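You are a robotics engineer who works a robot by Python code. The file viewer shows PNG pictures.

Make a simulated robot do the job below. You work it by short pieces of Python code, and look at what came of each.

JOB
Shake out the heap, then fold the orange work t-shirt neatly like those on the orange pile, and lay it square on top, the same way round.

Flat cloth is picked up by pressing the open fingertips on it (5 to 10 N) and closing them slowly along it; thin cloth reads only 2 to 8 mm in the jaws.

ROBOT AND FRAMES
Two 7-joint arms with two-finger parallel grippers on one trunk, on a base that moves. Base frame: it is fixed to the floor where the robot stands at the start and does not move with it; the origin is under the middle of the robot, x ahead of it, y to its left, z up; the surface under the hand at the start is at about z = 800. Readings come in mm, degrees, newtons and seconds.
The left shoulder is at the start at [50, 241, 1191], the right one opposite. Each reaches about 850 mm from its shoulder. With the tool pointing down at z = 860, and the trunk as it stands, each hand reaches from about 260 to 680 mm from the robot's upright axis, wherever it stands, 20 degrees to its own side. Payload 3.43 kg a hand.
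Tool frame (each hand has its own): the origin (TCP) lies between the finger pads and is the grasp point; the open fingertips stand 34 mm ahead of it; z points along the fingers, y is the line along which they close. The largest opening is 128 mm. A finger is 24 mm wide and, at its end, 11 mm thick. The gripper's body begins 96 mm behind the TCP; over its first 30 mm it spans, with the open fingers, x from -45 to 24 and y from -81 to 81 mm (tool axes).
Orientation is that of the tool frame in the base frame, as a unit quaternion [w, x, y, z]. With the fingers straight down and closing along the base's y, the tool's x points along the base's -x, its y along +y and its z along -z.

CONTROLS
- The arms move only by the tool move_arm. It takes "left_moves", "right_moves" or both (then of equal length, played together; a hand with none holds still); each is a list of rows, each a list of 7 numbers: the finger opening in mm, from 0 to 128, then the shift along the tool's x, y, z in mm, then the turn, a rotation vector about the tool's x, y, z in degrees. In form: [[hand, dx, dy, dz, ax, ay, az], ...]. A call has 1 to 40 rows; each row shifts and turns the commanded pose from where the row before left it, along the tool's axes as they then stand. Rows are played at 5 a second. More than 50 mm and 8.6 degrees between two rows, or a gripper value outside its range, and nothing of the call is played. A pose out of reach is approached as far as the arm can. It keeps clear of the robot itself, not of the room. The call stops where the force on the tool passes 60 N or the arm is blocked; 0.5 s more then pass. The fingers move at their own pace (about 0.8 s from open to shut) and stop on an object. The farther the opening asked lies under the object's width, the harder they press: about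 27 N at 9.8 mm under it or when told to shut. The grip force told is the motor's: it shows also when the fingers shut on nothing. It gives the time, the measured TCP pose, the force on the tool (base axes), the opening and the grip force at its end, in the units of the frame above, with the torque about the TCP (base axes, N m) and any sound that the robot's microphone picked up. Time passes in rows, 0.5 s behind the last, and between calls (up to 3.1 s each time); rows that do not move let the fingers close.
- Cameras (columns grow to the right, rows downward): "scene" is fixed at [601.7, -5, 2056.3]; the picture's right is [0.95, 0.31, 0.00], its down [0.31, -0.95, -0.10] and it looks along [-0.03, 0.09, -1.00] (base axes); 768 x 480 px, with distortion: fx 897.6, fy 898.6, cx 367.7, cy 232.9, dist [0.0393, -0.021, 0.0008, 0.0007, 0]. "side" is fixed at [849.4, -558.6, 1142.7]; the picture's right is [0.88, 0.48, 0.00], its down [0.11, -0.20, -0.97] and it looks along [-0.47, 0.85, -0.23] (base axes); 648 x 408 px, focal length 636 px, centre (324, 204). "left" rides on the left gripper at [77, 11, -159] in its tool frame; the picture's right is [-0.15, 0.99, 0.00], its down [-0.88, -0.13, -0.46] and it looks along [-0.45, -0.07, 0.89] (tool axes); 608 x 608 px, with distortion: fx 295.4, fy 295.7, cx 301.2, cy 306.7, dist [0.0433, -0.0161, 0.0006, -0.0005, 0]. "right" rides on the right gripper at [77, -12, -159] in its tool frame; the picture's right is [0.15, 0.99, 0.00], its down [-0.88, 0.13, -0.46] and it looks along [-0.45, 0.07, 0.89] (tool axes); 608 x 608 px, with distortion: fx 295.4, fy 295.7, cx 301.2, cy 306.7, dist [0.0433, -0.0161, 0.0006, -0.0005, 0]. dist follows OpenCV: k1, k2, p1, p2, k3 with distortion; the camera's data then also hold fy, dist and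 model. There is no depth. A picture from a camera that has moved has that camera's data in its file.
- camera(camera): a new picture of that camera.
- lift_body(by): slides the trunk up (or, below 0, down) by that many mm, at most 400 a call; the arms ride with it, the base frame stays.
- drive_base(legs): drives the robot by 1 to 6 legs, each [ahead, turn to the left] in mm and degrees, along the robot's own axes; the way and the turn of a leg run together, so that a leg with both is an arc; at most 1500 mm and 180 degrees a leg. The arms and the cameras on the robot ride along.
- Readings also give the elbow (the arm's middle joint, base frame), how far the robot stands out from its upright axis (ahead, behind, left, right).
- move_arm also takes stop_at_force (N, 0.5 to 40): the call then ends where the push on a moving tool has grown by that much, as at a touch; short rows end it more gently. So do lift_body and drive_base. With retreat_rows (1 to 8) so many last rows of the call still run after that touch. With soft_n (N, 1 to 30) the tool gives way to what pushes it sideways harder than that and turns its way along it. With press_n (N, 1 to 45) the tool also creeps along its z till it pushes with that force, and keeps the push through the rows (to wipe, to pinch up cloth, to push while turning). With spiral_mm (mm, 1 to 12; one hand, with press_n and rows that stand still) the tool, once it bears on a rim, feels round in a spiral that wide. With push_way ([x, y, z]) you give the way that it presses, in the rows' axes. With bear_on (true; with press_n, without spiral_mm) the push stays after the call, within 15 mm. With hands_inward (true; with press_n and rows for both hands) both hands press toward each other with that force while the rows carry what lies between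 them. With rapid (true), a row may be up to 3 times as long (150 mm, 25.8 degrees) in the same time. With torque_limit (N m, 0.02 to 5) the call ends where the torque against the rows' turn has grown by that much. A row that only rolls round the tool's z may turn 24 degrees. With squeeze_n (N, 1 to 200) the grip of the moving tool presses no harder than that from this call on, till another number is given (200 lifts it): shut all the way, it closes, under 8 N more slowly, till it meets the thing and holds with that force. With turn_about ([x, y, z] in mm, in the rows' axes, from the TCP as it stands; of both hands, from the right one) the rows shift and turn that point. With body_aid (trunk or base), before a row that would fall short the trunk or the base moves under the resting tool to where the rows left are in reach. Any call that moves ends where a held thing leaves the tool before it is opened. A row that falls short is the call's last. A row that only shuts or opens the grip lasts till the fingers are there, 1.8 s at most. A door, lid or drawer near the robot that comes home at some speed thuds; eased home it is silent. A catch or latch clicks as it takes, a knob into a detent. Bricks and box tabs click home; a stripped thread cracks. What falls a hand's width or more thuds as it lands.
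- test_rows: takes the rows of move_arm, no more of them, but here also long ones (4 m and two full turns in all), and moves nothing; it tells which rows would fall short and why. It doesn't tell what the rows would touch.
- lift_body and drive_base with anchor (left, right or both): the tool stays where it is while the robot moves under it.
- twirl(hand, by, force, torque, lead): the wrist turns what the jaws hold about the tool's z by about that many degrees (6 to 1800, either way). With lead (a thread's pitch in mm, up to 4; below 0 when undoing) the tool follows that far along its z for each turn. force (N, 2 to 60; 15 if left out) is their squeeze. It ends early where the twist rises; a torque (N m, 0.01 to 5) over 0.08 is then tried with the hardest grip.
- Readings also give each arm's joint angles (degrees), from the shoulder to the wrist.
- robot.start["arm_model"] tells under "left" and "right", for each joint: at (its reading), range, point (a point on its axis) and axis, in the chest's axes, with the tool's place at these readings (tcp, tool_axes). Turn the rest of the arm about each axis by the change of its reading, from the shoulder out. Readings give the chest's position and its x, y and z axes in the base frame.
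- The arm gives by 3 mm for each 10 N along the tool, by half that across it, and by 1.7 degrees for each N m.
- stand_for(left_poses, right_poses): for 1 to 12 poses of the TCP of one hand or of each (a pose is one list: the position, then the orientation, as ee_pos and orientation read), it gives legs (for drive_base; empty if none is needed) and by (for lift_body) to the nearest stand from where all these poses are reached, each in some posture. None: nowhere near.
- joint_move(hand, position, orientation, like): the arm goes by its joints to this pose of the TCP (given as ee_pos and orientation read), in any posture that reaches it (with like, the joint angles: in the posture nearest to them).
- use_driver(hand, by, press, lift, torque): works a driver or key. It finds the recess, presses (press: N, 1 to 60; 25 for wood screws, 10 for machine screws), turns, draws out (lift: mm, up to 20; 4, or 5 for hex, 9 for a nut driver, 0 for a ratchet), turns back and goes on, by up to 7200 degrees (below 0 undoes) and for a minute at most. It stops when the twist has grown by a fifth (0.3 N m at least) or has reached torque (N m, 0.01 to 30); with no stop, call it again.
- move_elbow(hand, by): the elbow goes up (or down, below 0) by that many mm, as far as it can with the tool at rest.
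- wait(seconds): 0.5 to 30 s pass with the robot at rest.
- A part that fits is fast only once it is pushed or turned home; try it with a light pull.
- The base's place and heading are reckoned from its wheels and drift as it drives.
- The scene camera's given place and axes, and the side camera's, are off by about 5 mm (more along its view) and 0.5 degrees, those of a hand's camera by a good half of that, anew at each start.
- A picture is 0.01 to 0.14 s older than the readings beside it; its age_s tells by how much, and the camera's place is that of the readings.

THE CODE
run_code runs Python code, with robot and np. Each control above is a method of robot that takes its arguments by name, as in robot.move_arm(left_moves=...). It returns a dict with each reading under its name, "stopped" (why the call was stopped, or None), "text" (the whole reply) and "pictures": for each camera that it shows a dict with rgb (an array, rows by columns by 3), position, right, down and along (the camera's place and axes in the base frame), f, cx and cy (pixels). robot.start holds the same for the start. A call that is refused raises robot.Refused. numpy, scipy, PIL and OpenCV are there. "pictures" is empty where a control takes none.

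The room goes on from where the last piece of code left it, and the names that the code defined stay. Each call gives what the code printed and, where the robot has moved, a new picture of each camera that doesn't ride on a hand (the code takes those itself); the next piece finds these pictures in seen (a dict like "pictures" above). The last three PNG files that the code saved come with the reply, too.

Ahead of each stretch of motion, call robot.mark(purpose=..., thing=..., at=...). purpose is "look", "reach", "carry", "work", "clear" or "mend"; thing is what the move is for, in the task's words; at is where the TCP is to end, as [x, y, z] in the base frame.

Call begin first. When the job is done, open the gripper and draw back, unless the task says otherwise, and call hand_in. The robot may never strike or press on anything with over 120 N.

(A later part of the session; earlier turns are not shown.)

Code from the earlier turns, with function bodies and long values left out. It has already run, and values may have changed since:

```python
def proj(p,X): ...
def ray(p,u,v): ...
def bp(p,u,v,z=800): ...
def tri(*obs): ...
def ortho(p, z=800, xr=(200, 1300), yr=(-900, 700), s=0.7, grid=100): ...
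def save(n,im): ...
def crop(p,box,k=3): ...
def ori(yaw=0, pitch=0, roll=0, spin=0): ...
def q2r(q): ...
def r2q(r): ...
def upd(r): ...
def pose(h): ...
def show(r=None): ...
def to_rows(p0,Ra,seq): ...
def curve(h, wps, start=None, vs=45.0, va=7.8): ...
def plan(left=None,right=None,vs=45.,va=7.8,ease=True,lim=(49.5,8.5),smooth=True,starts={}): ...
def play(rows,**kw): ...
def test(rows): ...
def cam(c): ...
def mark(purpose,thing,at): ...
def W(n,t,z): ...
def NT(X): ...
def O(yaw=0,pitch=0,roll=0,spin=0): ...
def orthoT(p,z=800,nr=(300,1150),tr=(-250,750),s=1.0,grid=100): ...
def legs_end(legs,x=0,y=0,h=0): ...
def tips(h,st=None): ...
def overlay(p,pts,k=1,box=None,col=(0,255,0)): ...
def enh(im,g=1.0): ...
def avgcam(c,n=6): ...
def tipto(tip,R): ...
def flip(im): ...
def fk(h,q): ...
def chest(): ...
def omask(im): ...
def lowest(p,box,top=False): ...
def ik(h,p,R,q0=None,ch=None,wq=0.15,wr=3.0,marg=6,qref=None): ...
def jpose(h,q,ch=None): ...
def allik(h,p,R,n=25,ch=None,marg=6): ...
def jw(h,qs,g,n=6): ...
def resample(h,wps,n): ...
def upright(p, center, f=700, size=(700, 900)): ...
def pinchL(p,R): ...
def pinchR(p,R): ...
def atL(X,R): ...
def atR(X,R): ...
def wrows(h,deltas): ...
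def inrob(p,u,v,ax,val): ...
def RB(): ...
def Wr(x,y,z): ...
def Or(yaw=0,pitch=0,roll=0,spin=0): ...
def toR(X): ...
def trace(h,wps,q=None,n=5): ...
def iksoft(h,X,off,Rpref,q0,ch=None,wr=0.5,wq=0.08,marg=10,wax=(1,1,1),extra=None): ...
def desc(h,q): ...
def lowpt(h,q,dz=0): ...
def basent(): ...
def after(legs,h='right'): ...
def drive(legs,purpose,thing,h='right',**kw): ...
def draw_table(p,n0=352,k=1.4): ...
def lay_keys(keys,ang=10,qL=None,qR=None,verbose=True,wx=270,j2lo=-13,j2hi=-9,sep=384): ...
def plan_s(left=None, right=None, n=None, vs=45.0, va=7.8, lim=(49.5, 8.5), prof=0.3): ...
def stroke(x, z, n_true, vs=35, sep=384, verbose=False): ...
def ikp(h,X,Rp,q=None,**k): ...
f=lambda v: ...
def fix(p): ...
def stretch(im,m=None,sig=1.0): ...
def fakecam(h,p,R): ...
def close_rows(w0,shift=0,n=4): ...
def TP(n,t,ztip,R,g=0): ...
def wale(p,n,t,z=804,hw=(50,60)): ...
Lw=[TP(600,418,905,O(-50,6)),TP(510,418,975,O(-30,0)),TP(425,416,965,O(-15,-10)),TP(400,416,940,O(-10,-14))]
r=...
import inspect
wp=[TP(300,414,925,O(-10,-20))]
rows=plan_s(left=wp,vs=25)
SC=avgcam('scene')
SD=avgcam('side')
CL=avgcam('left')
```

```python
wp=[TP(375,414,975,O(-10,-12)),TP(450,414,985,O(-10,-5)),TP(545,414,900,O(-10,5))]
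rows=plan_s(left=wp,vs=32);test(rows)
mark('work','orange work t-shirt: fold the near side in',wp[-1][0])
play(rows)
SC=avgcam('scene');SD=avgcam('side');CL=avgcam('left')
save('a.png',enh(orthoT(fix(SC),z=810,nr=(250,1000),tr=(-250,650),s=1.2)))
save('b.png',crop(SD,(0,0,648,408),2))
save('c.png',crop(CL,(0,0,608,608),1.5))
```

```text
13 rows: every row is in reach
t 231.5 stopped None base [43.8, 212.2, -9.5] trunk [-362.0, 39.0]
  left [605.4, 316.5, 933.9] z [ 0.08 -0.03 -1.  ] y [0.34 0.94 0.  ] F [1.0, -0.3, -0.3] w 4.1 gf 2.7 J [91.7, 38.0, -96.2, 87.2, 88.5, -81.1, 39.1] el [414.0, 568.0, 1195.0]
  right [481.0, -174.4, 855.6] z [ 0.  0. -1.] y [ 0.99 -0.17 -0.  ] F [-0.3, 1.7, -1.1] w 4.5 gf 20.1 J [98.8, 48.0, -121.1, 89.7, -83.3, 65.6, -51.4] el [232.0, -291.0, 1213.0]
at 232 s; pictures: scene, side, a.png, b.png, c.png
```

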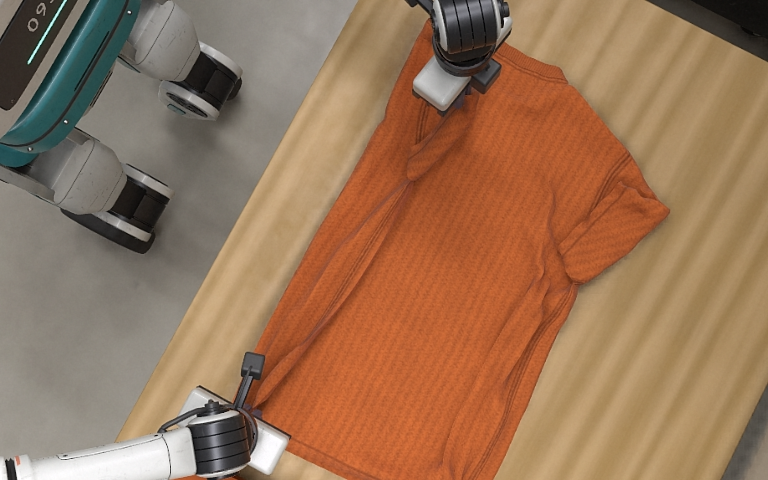

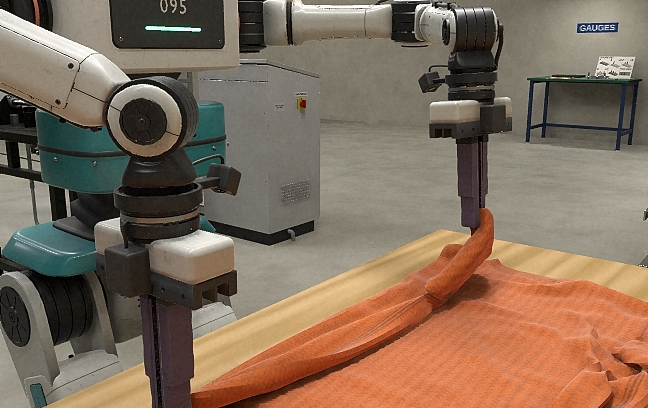

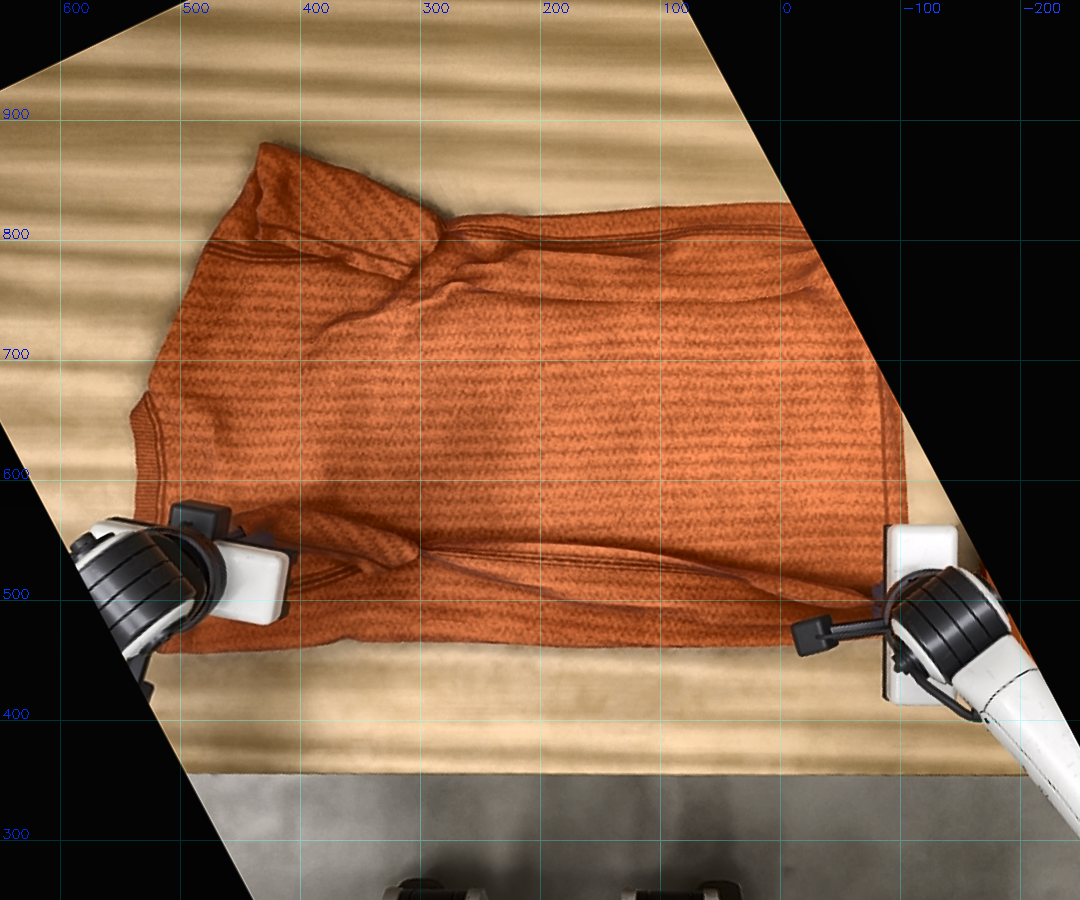

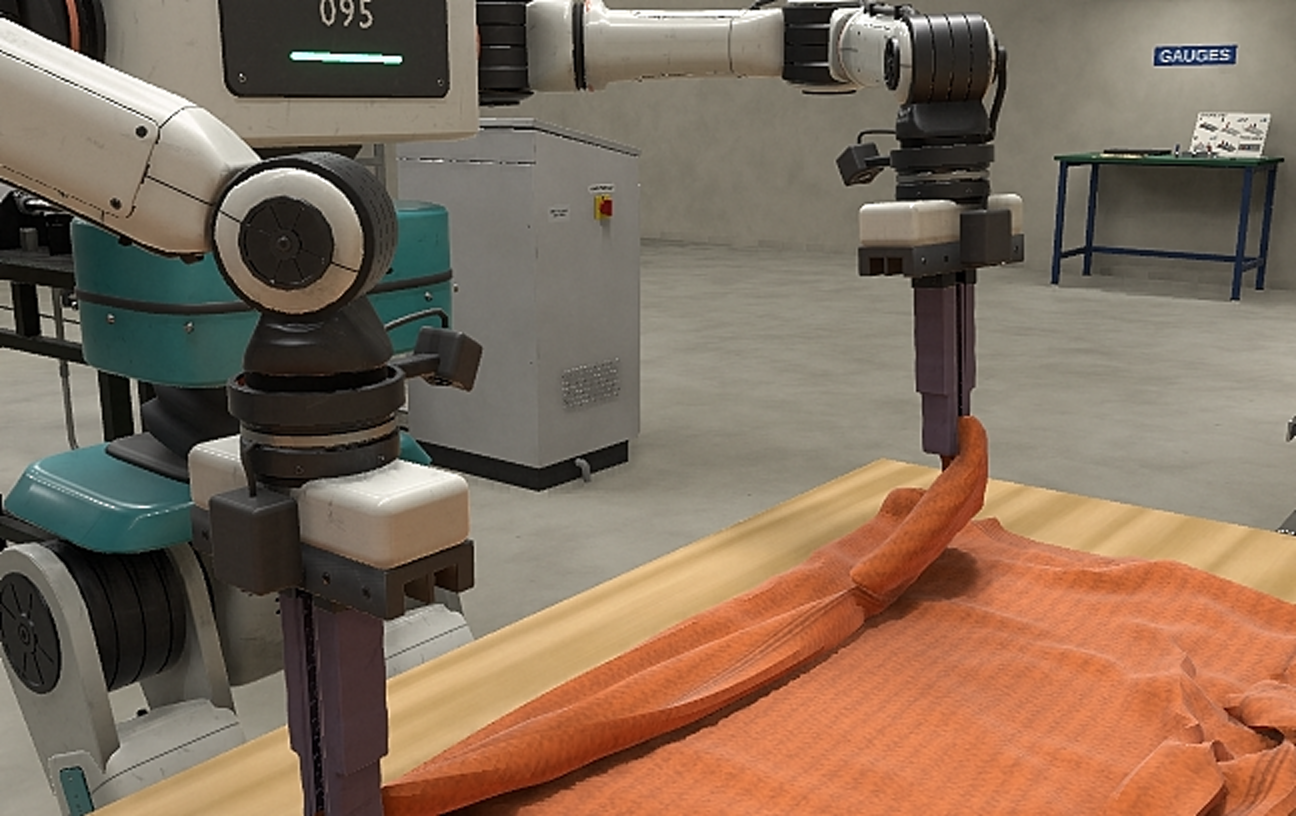

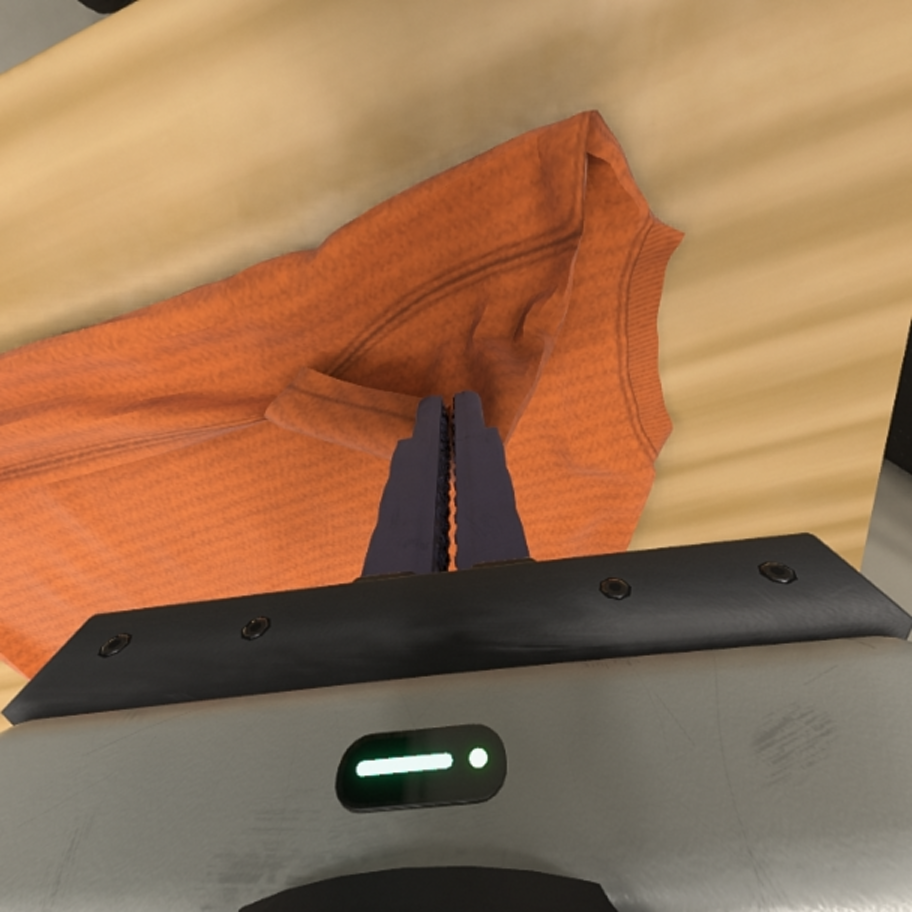

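```python
CR=avgcam('right')
save('a.png',enh(crop(CR,(0,0,608,608),1.6)))
save('b.png',enh(crop(CL,(100,40,520,360),2.5)))
print({j:[ (round(x['at'],1),x['range']) for x in robot.start['arm_model'][j]['joints']] if 'joints' in robot.start['arm_model'][j] else robot.start['arm_model'][j].keys() for j in ('left','right')})
```

```text
{'left': dict_keys(['at', 'range', 'point', 'axis', 'slides', 'tcp', 'tool_axes']), 'right': dict_keys(['at', 'range', 'point', 'axis', 'slides', 'tcp', 'tool_axes'])}
at 232 s; pictures: a.png, b.png
```

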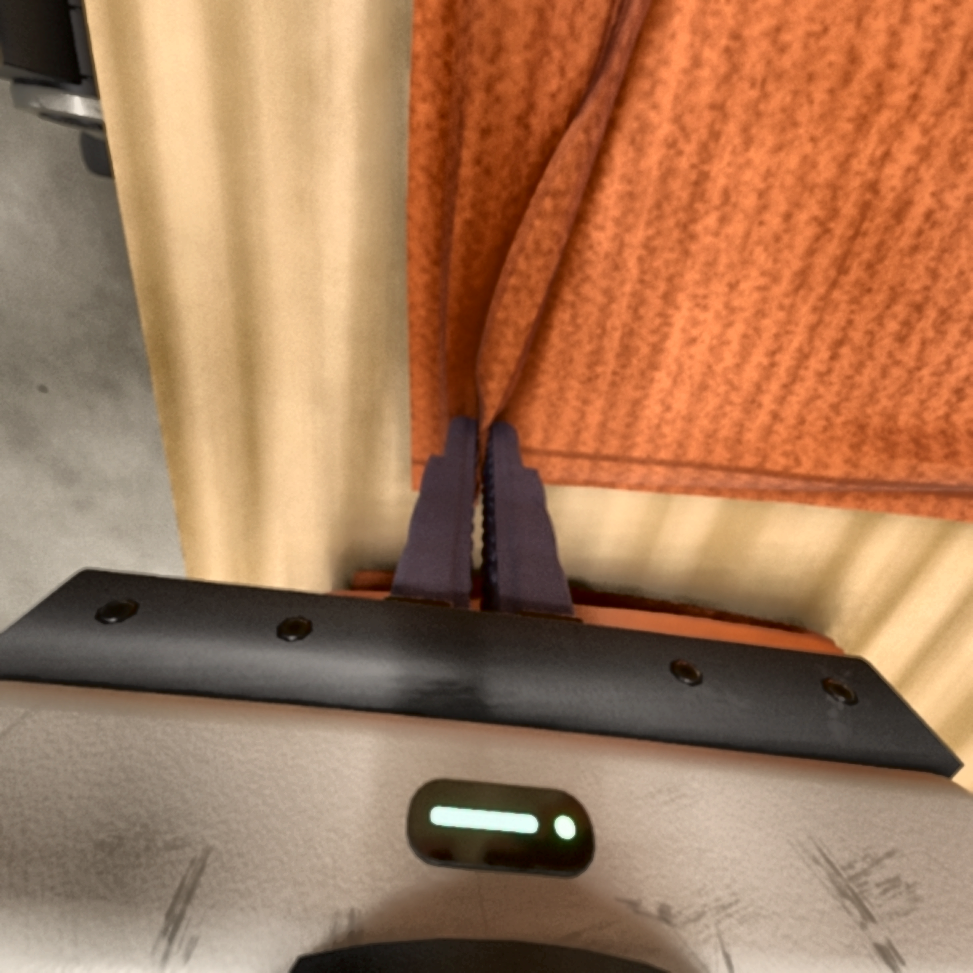

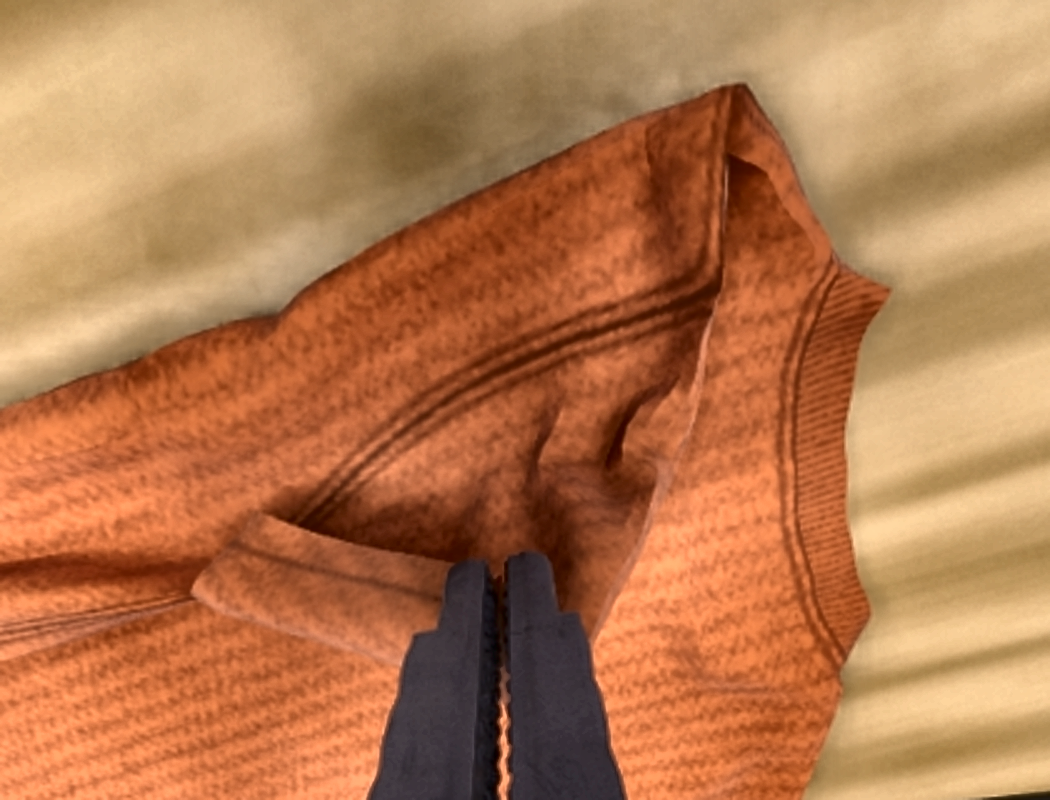

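```python
wp=[TP(622,414,826,O(-10,8))]
rows=plan_s(left=wp,vs=25);test(rows)
mark('work','orange work t-shirt: fold the near side in',wp[-1][0])
play(rows)
SC=avgcam('scene');SD=avgcam('side');CL=avgcam('left')
save('a.png',enh(orthoT(fix(SC),z=810,nr=(350,950),tr=(-200,620),s=1.4)))
save('b.png',crop(SD,(150,180,648,408),2.6))
save('c.png',enh(crop(CL,(0,0,608,400),1.8)))
```

```text
7 rows: every row is in reach
t 233.5 stopped None base [43.8, 212.2, -9.5] trunk [-362.0, 39.0]
  left [679.8, 302.7, 859.8] z [ 0.13 -0.05 -0.99] y [ 0.34  0.94 -0.  ] F [-1.0, -0.2, 0.7] w 4.1 gf 3.0 J [83.5, 27.0, -97.6, 63.2, 85.9, -70.8, 27.2] el [431.0, 512.0, 1156.0]
  right [480.9, -174.3, 855.4] z [ 0.  0. -1.] y [ 0.99 -0.17 -0.  ] F [0.2, 1.9, -0.3] w 4.5 gf 20.1 J [98.7, 48.0, -121.1, 89.6, -83.3, 65.5, -51.4] el [232.0, -290.0, 1214.0]
at 234 s; pictures: scene, side, a.png, b.png, c.png
```

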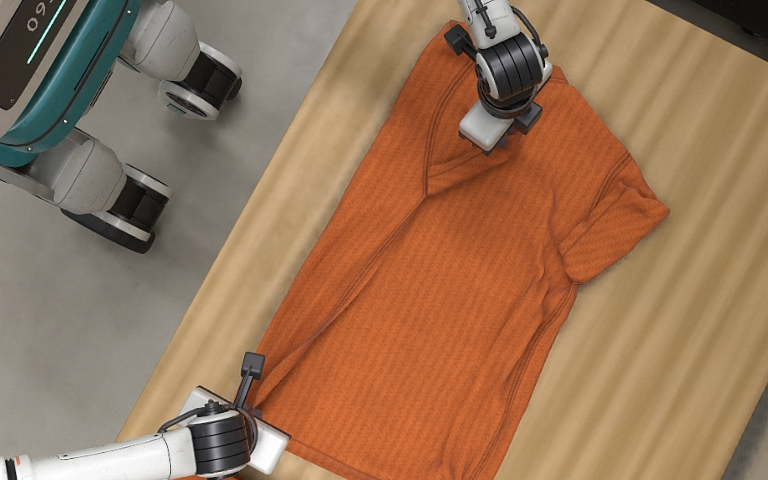

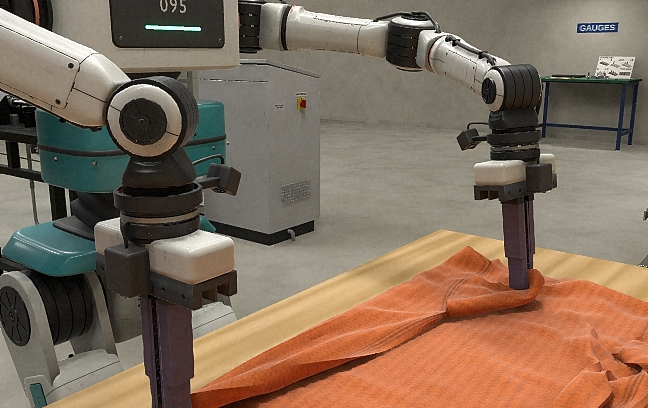

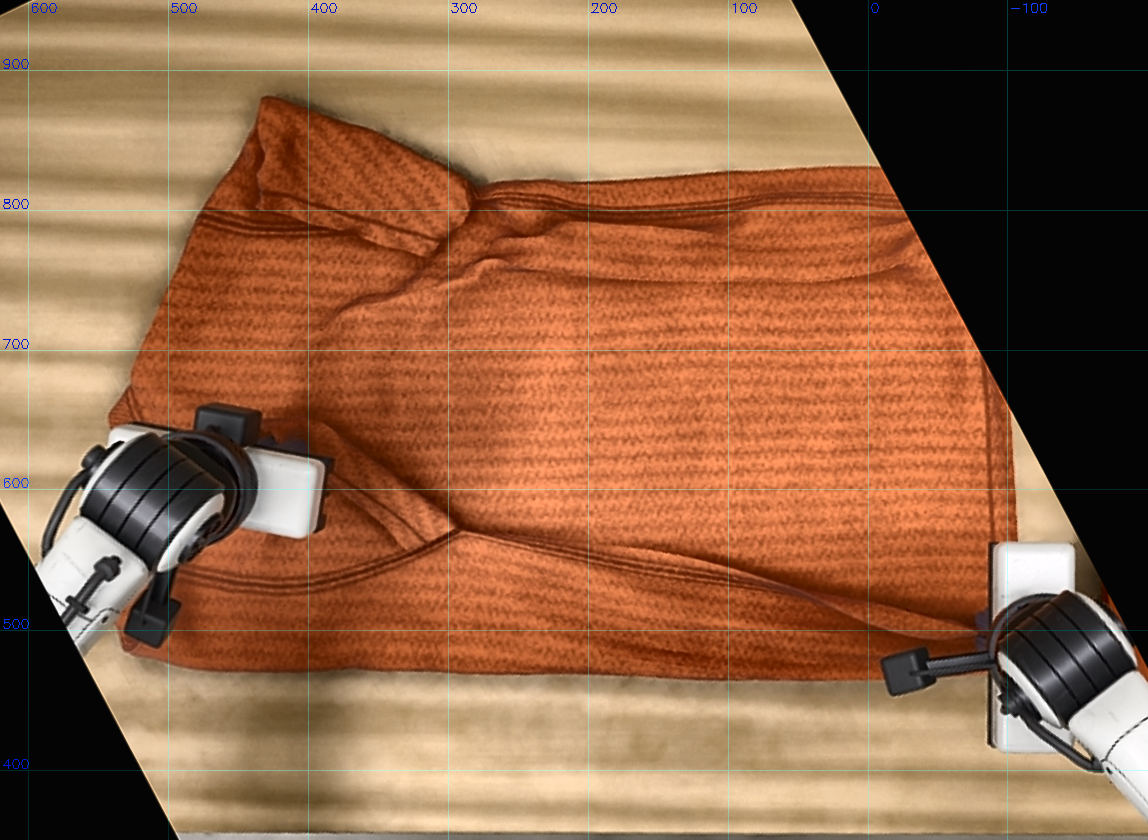

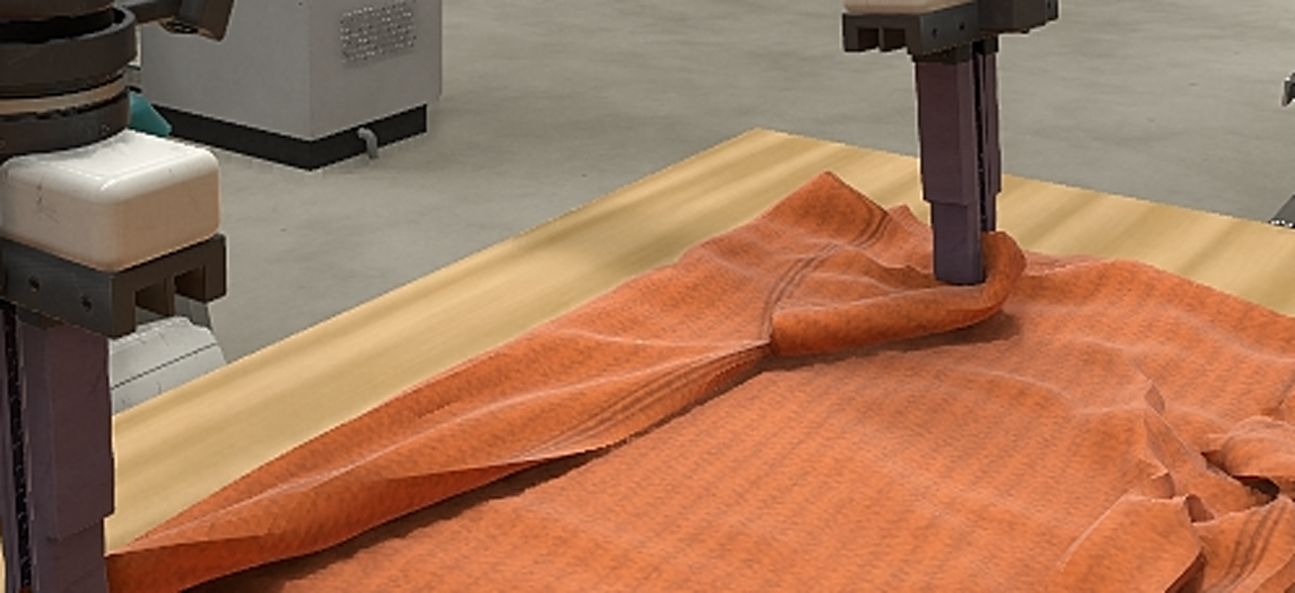

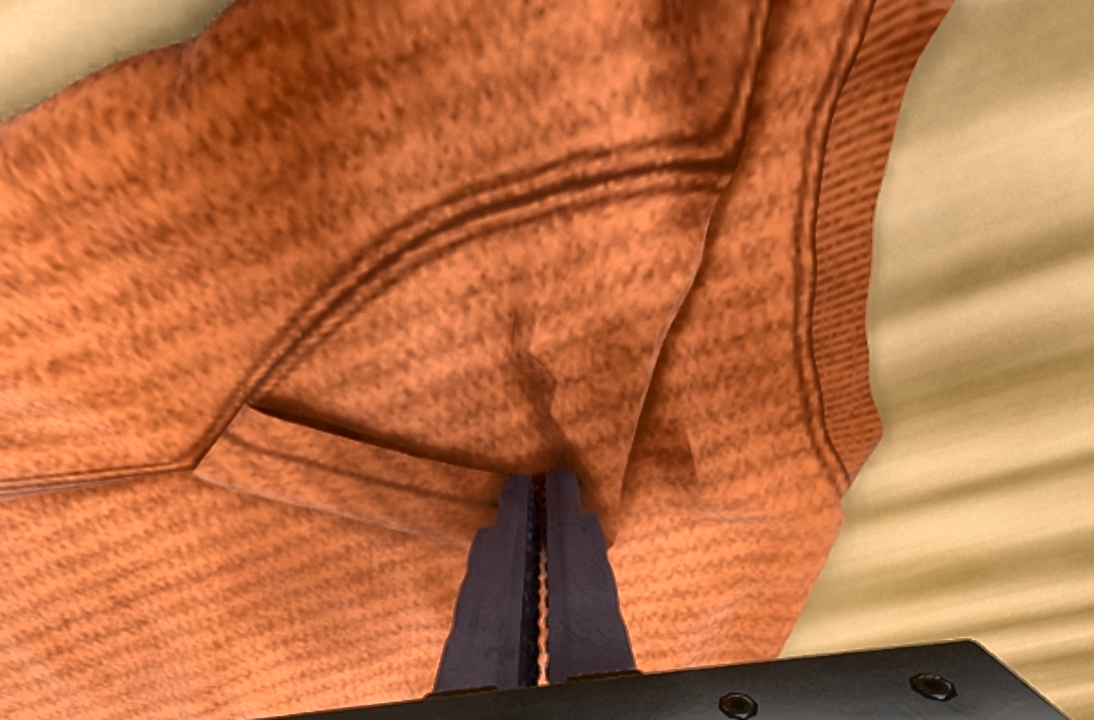

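```python
def still(g,n=1): return [[g,0,0,0,0,0,0]]*n
Lw=[TP(650,398,822,O(-10,13),22),TP(672,384,828,O(-10,18),22),TP(670,400,900,O(-5,22),40)]
Rw=[TP(530,-89,815,O(-90,0),24),TP(560,-89,820,O(-90,0),24),TP(575,-89,900,O(-75,0),40)]
r=plan_s(left=Lw,right=Rw,vs=25)
rows={'left_moves':still(22,3)+r['left_moves'],'right_moves':still(24,3)+r['right_moves']}
test(rows)
mark('clear','orange work t-shirt: near side folded',Lw[-1][0])
play(rows,squeeze_n=30)
SC=avgcam('scene');SD=avgcam('side');CL=avgcam('left');CR=avgcam('right')
save('a.png',enh(orthoT(fix(SC),z=810,nr=(350,950),tr=(-200,620),s=1.4)))
save('b.png',crop(SD,(0,180,648,408),2))
save('c.png',np.hstack([enh(crop(CL,(0,0,608,450),1.2)),enh(crop(CR,(0,0,608,450),1.2))]))
```

```text
12 rows: every row is in reach
t 241.6 stopped None base [43.8, 212.2, -9.5] trunk [-362.0, 39.0]
  left [716.6, 282.2, 932.2] z [ 0.36 -0.1  -0.93] y [ 0.25  0.97 -0.  ] F [-1.0, 0.1, 0.5] w 40.0 gf 0.1 J [89.3, 29.7, -96.6, 71.6, 77.5, -65.9, 40.5] el [430.0, 525.0, 1186.0]
  right [551.6, -186.1, 934.2] z [-0. -0. -1.] y [ 1.    0.09 -0.  ] F [0.3, 0.6, -1.6] w 39.5 gf 0.0 J [100.8, 39.3, -113.6, 70.2, -76.1, 77.5, -77.0] el [267.0, -259.0, 1231.0]
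at 242 s; pictures: scene, side, a.png, b.png, c.png
```

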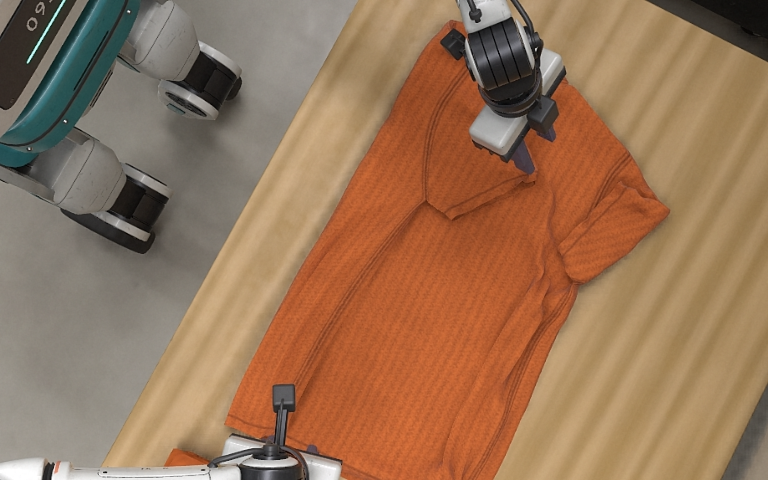

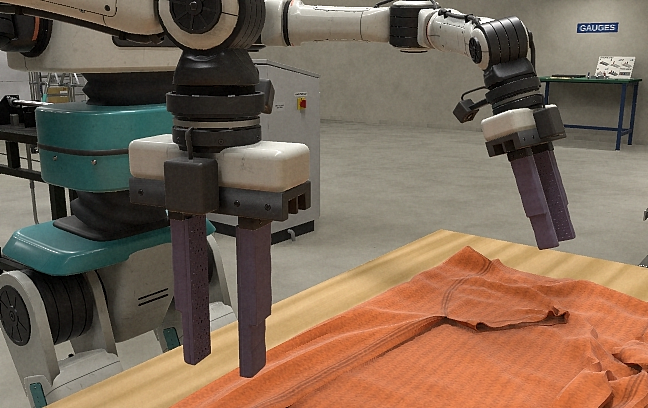

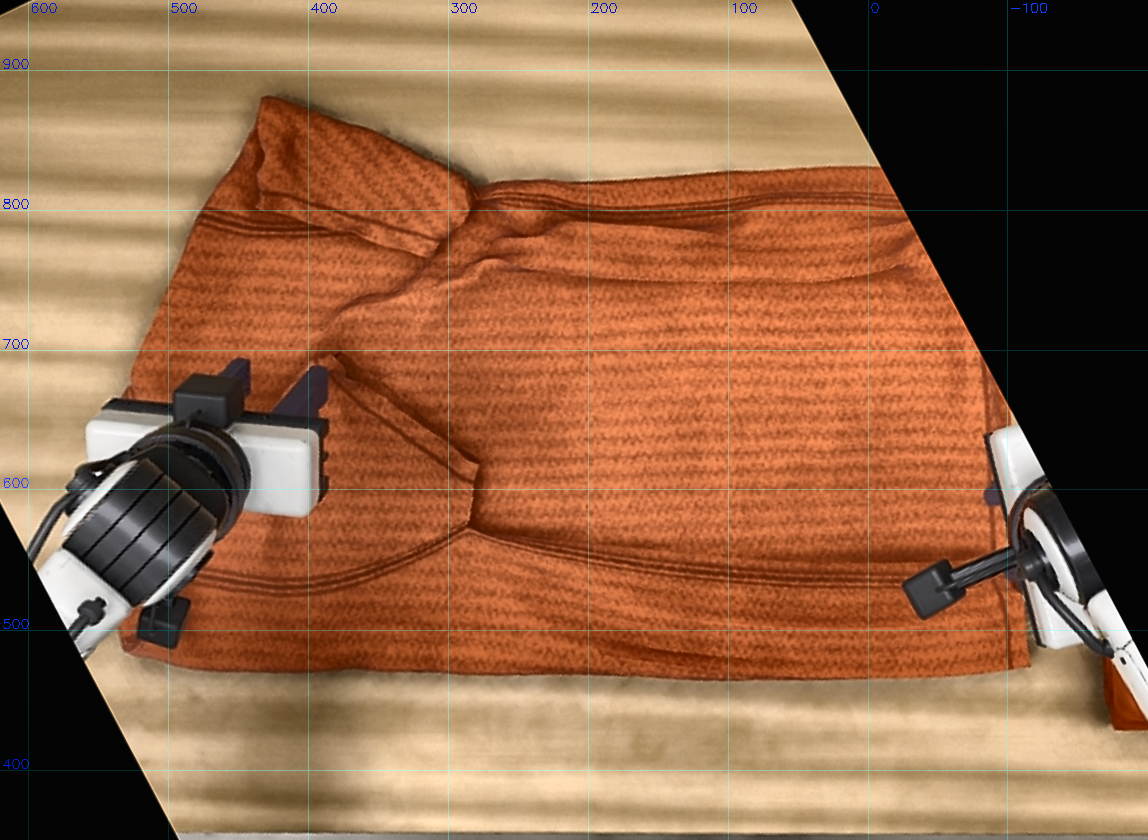

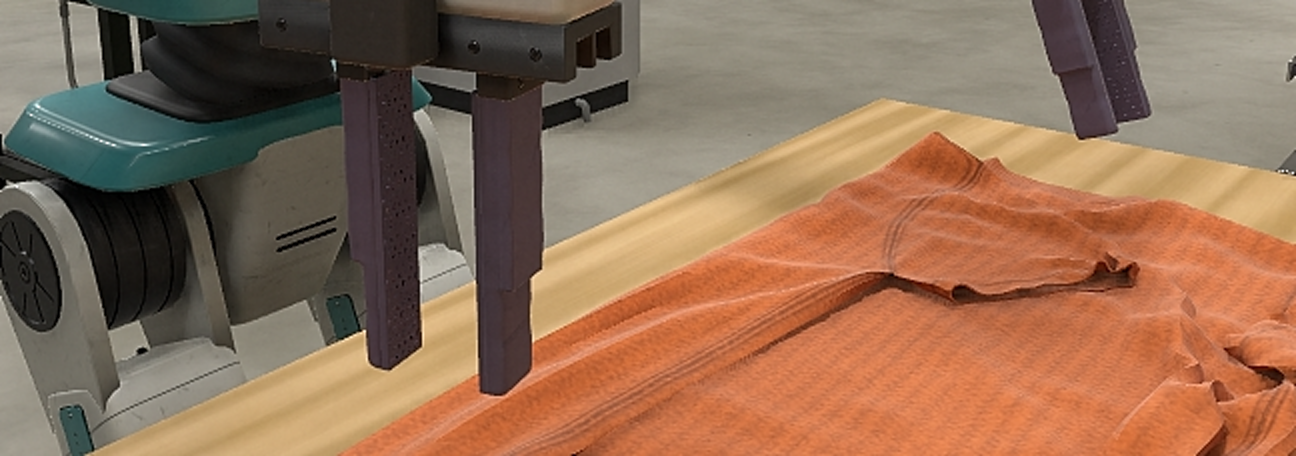

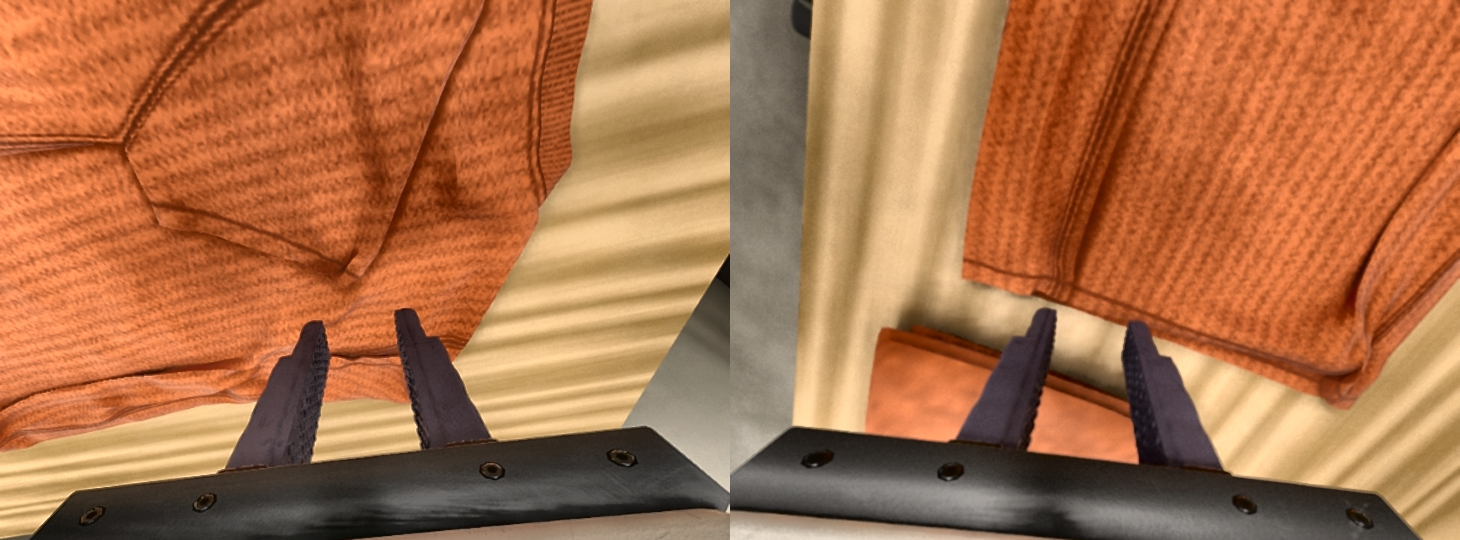

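```python
save('a.png',enh(orthoT(CR,z=806,nr=(400,900),tr=(-260,200),s=2.2,grid=50)))
save('b.png',enh(orthoT(fix(SC),z=812,nr=(660,920),tr=(200,560),s=3.2,grid=50)))
save('c.png',enh(crop(SD,(500,260,648,408),6)))
print(robot.start['arm_model']['left']['range'],robot.start['arm_model']['right']['range'])
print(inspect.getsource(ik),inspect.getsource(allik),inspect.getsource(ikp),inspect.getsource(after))
```

```text
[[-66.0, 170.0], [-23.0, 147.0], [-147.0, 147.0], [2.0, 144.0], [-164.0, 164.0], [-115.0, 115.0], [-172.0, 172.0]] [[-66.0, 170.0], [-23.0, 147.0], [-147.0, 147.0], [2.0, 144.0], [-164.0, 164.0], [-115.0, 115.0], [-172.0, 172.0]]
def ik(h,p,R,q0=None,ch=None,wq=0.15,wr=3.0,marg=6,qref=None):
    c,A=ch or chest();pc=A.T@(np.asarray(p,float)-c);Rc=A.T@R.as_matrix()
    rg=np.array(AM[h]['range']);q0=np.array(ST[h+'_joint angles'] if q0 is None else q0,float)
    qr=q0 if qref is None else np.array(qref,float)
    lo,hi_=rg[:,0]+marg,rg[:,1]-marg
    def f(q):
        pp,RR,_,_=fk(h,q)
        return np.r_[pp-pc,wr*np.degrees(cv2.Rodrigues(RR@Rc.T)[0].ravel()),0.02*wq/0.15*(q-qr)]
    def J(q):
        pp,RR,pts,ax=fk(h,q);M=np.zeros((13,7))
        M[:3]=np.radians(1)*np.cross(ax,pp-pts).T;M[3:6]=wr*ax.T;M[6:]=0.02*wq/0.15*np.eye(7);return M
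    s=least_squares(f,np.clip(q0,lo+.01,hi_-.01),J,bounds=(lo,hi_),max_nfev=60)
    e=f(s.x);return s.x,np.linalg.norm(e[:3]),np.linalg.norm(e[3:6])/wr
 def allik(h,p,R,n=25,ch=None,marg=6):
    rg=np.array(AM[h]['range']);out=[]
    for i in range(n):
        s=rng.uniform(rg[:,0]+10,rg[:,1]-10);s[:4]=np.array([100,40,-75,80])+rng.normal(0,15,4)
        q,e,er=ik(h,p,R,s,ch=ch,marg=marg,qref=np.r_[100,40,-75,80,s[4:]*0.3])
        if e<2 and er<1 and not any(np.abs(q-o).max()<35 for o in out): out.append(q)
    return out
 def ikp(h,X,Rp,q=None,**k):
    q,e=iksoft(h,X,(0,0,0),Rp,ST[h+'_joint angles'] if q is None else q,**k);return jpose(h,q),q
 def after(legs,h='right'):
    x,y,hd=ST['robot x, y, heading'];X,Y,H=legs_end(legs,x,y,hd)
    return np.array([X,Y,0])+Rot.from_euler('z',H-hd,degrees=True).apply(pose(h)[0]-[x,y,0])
at 242 s; pictures: a.png, b.png, c.png
```

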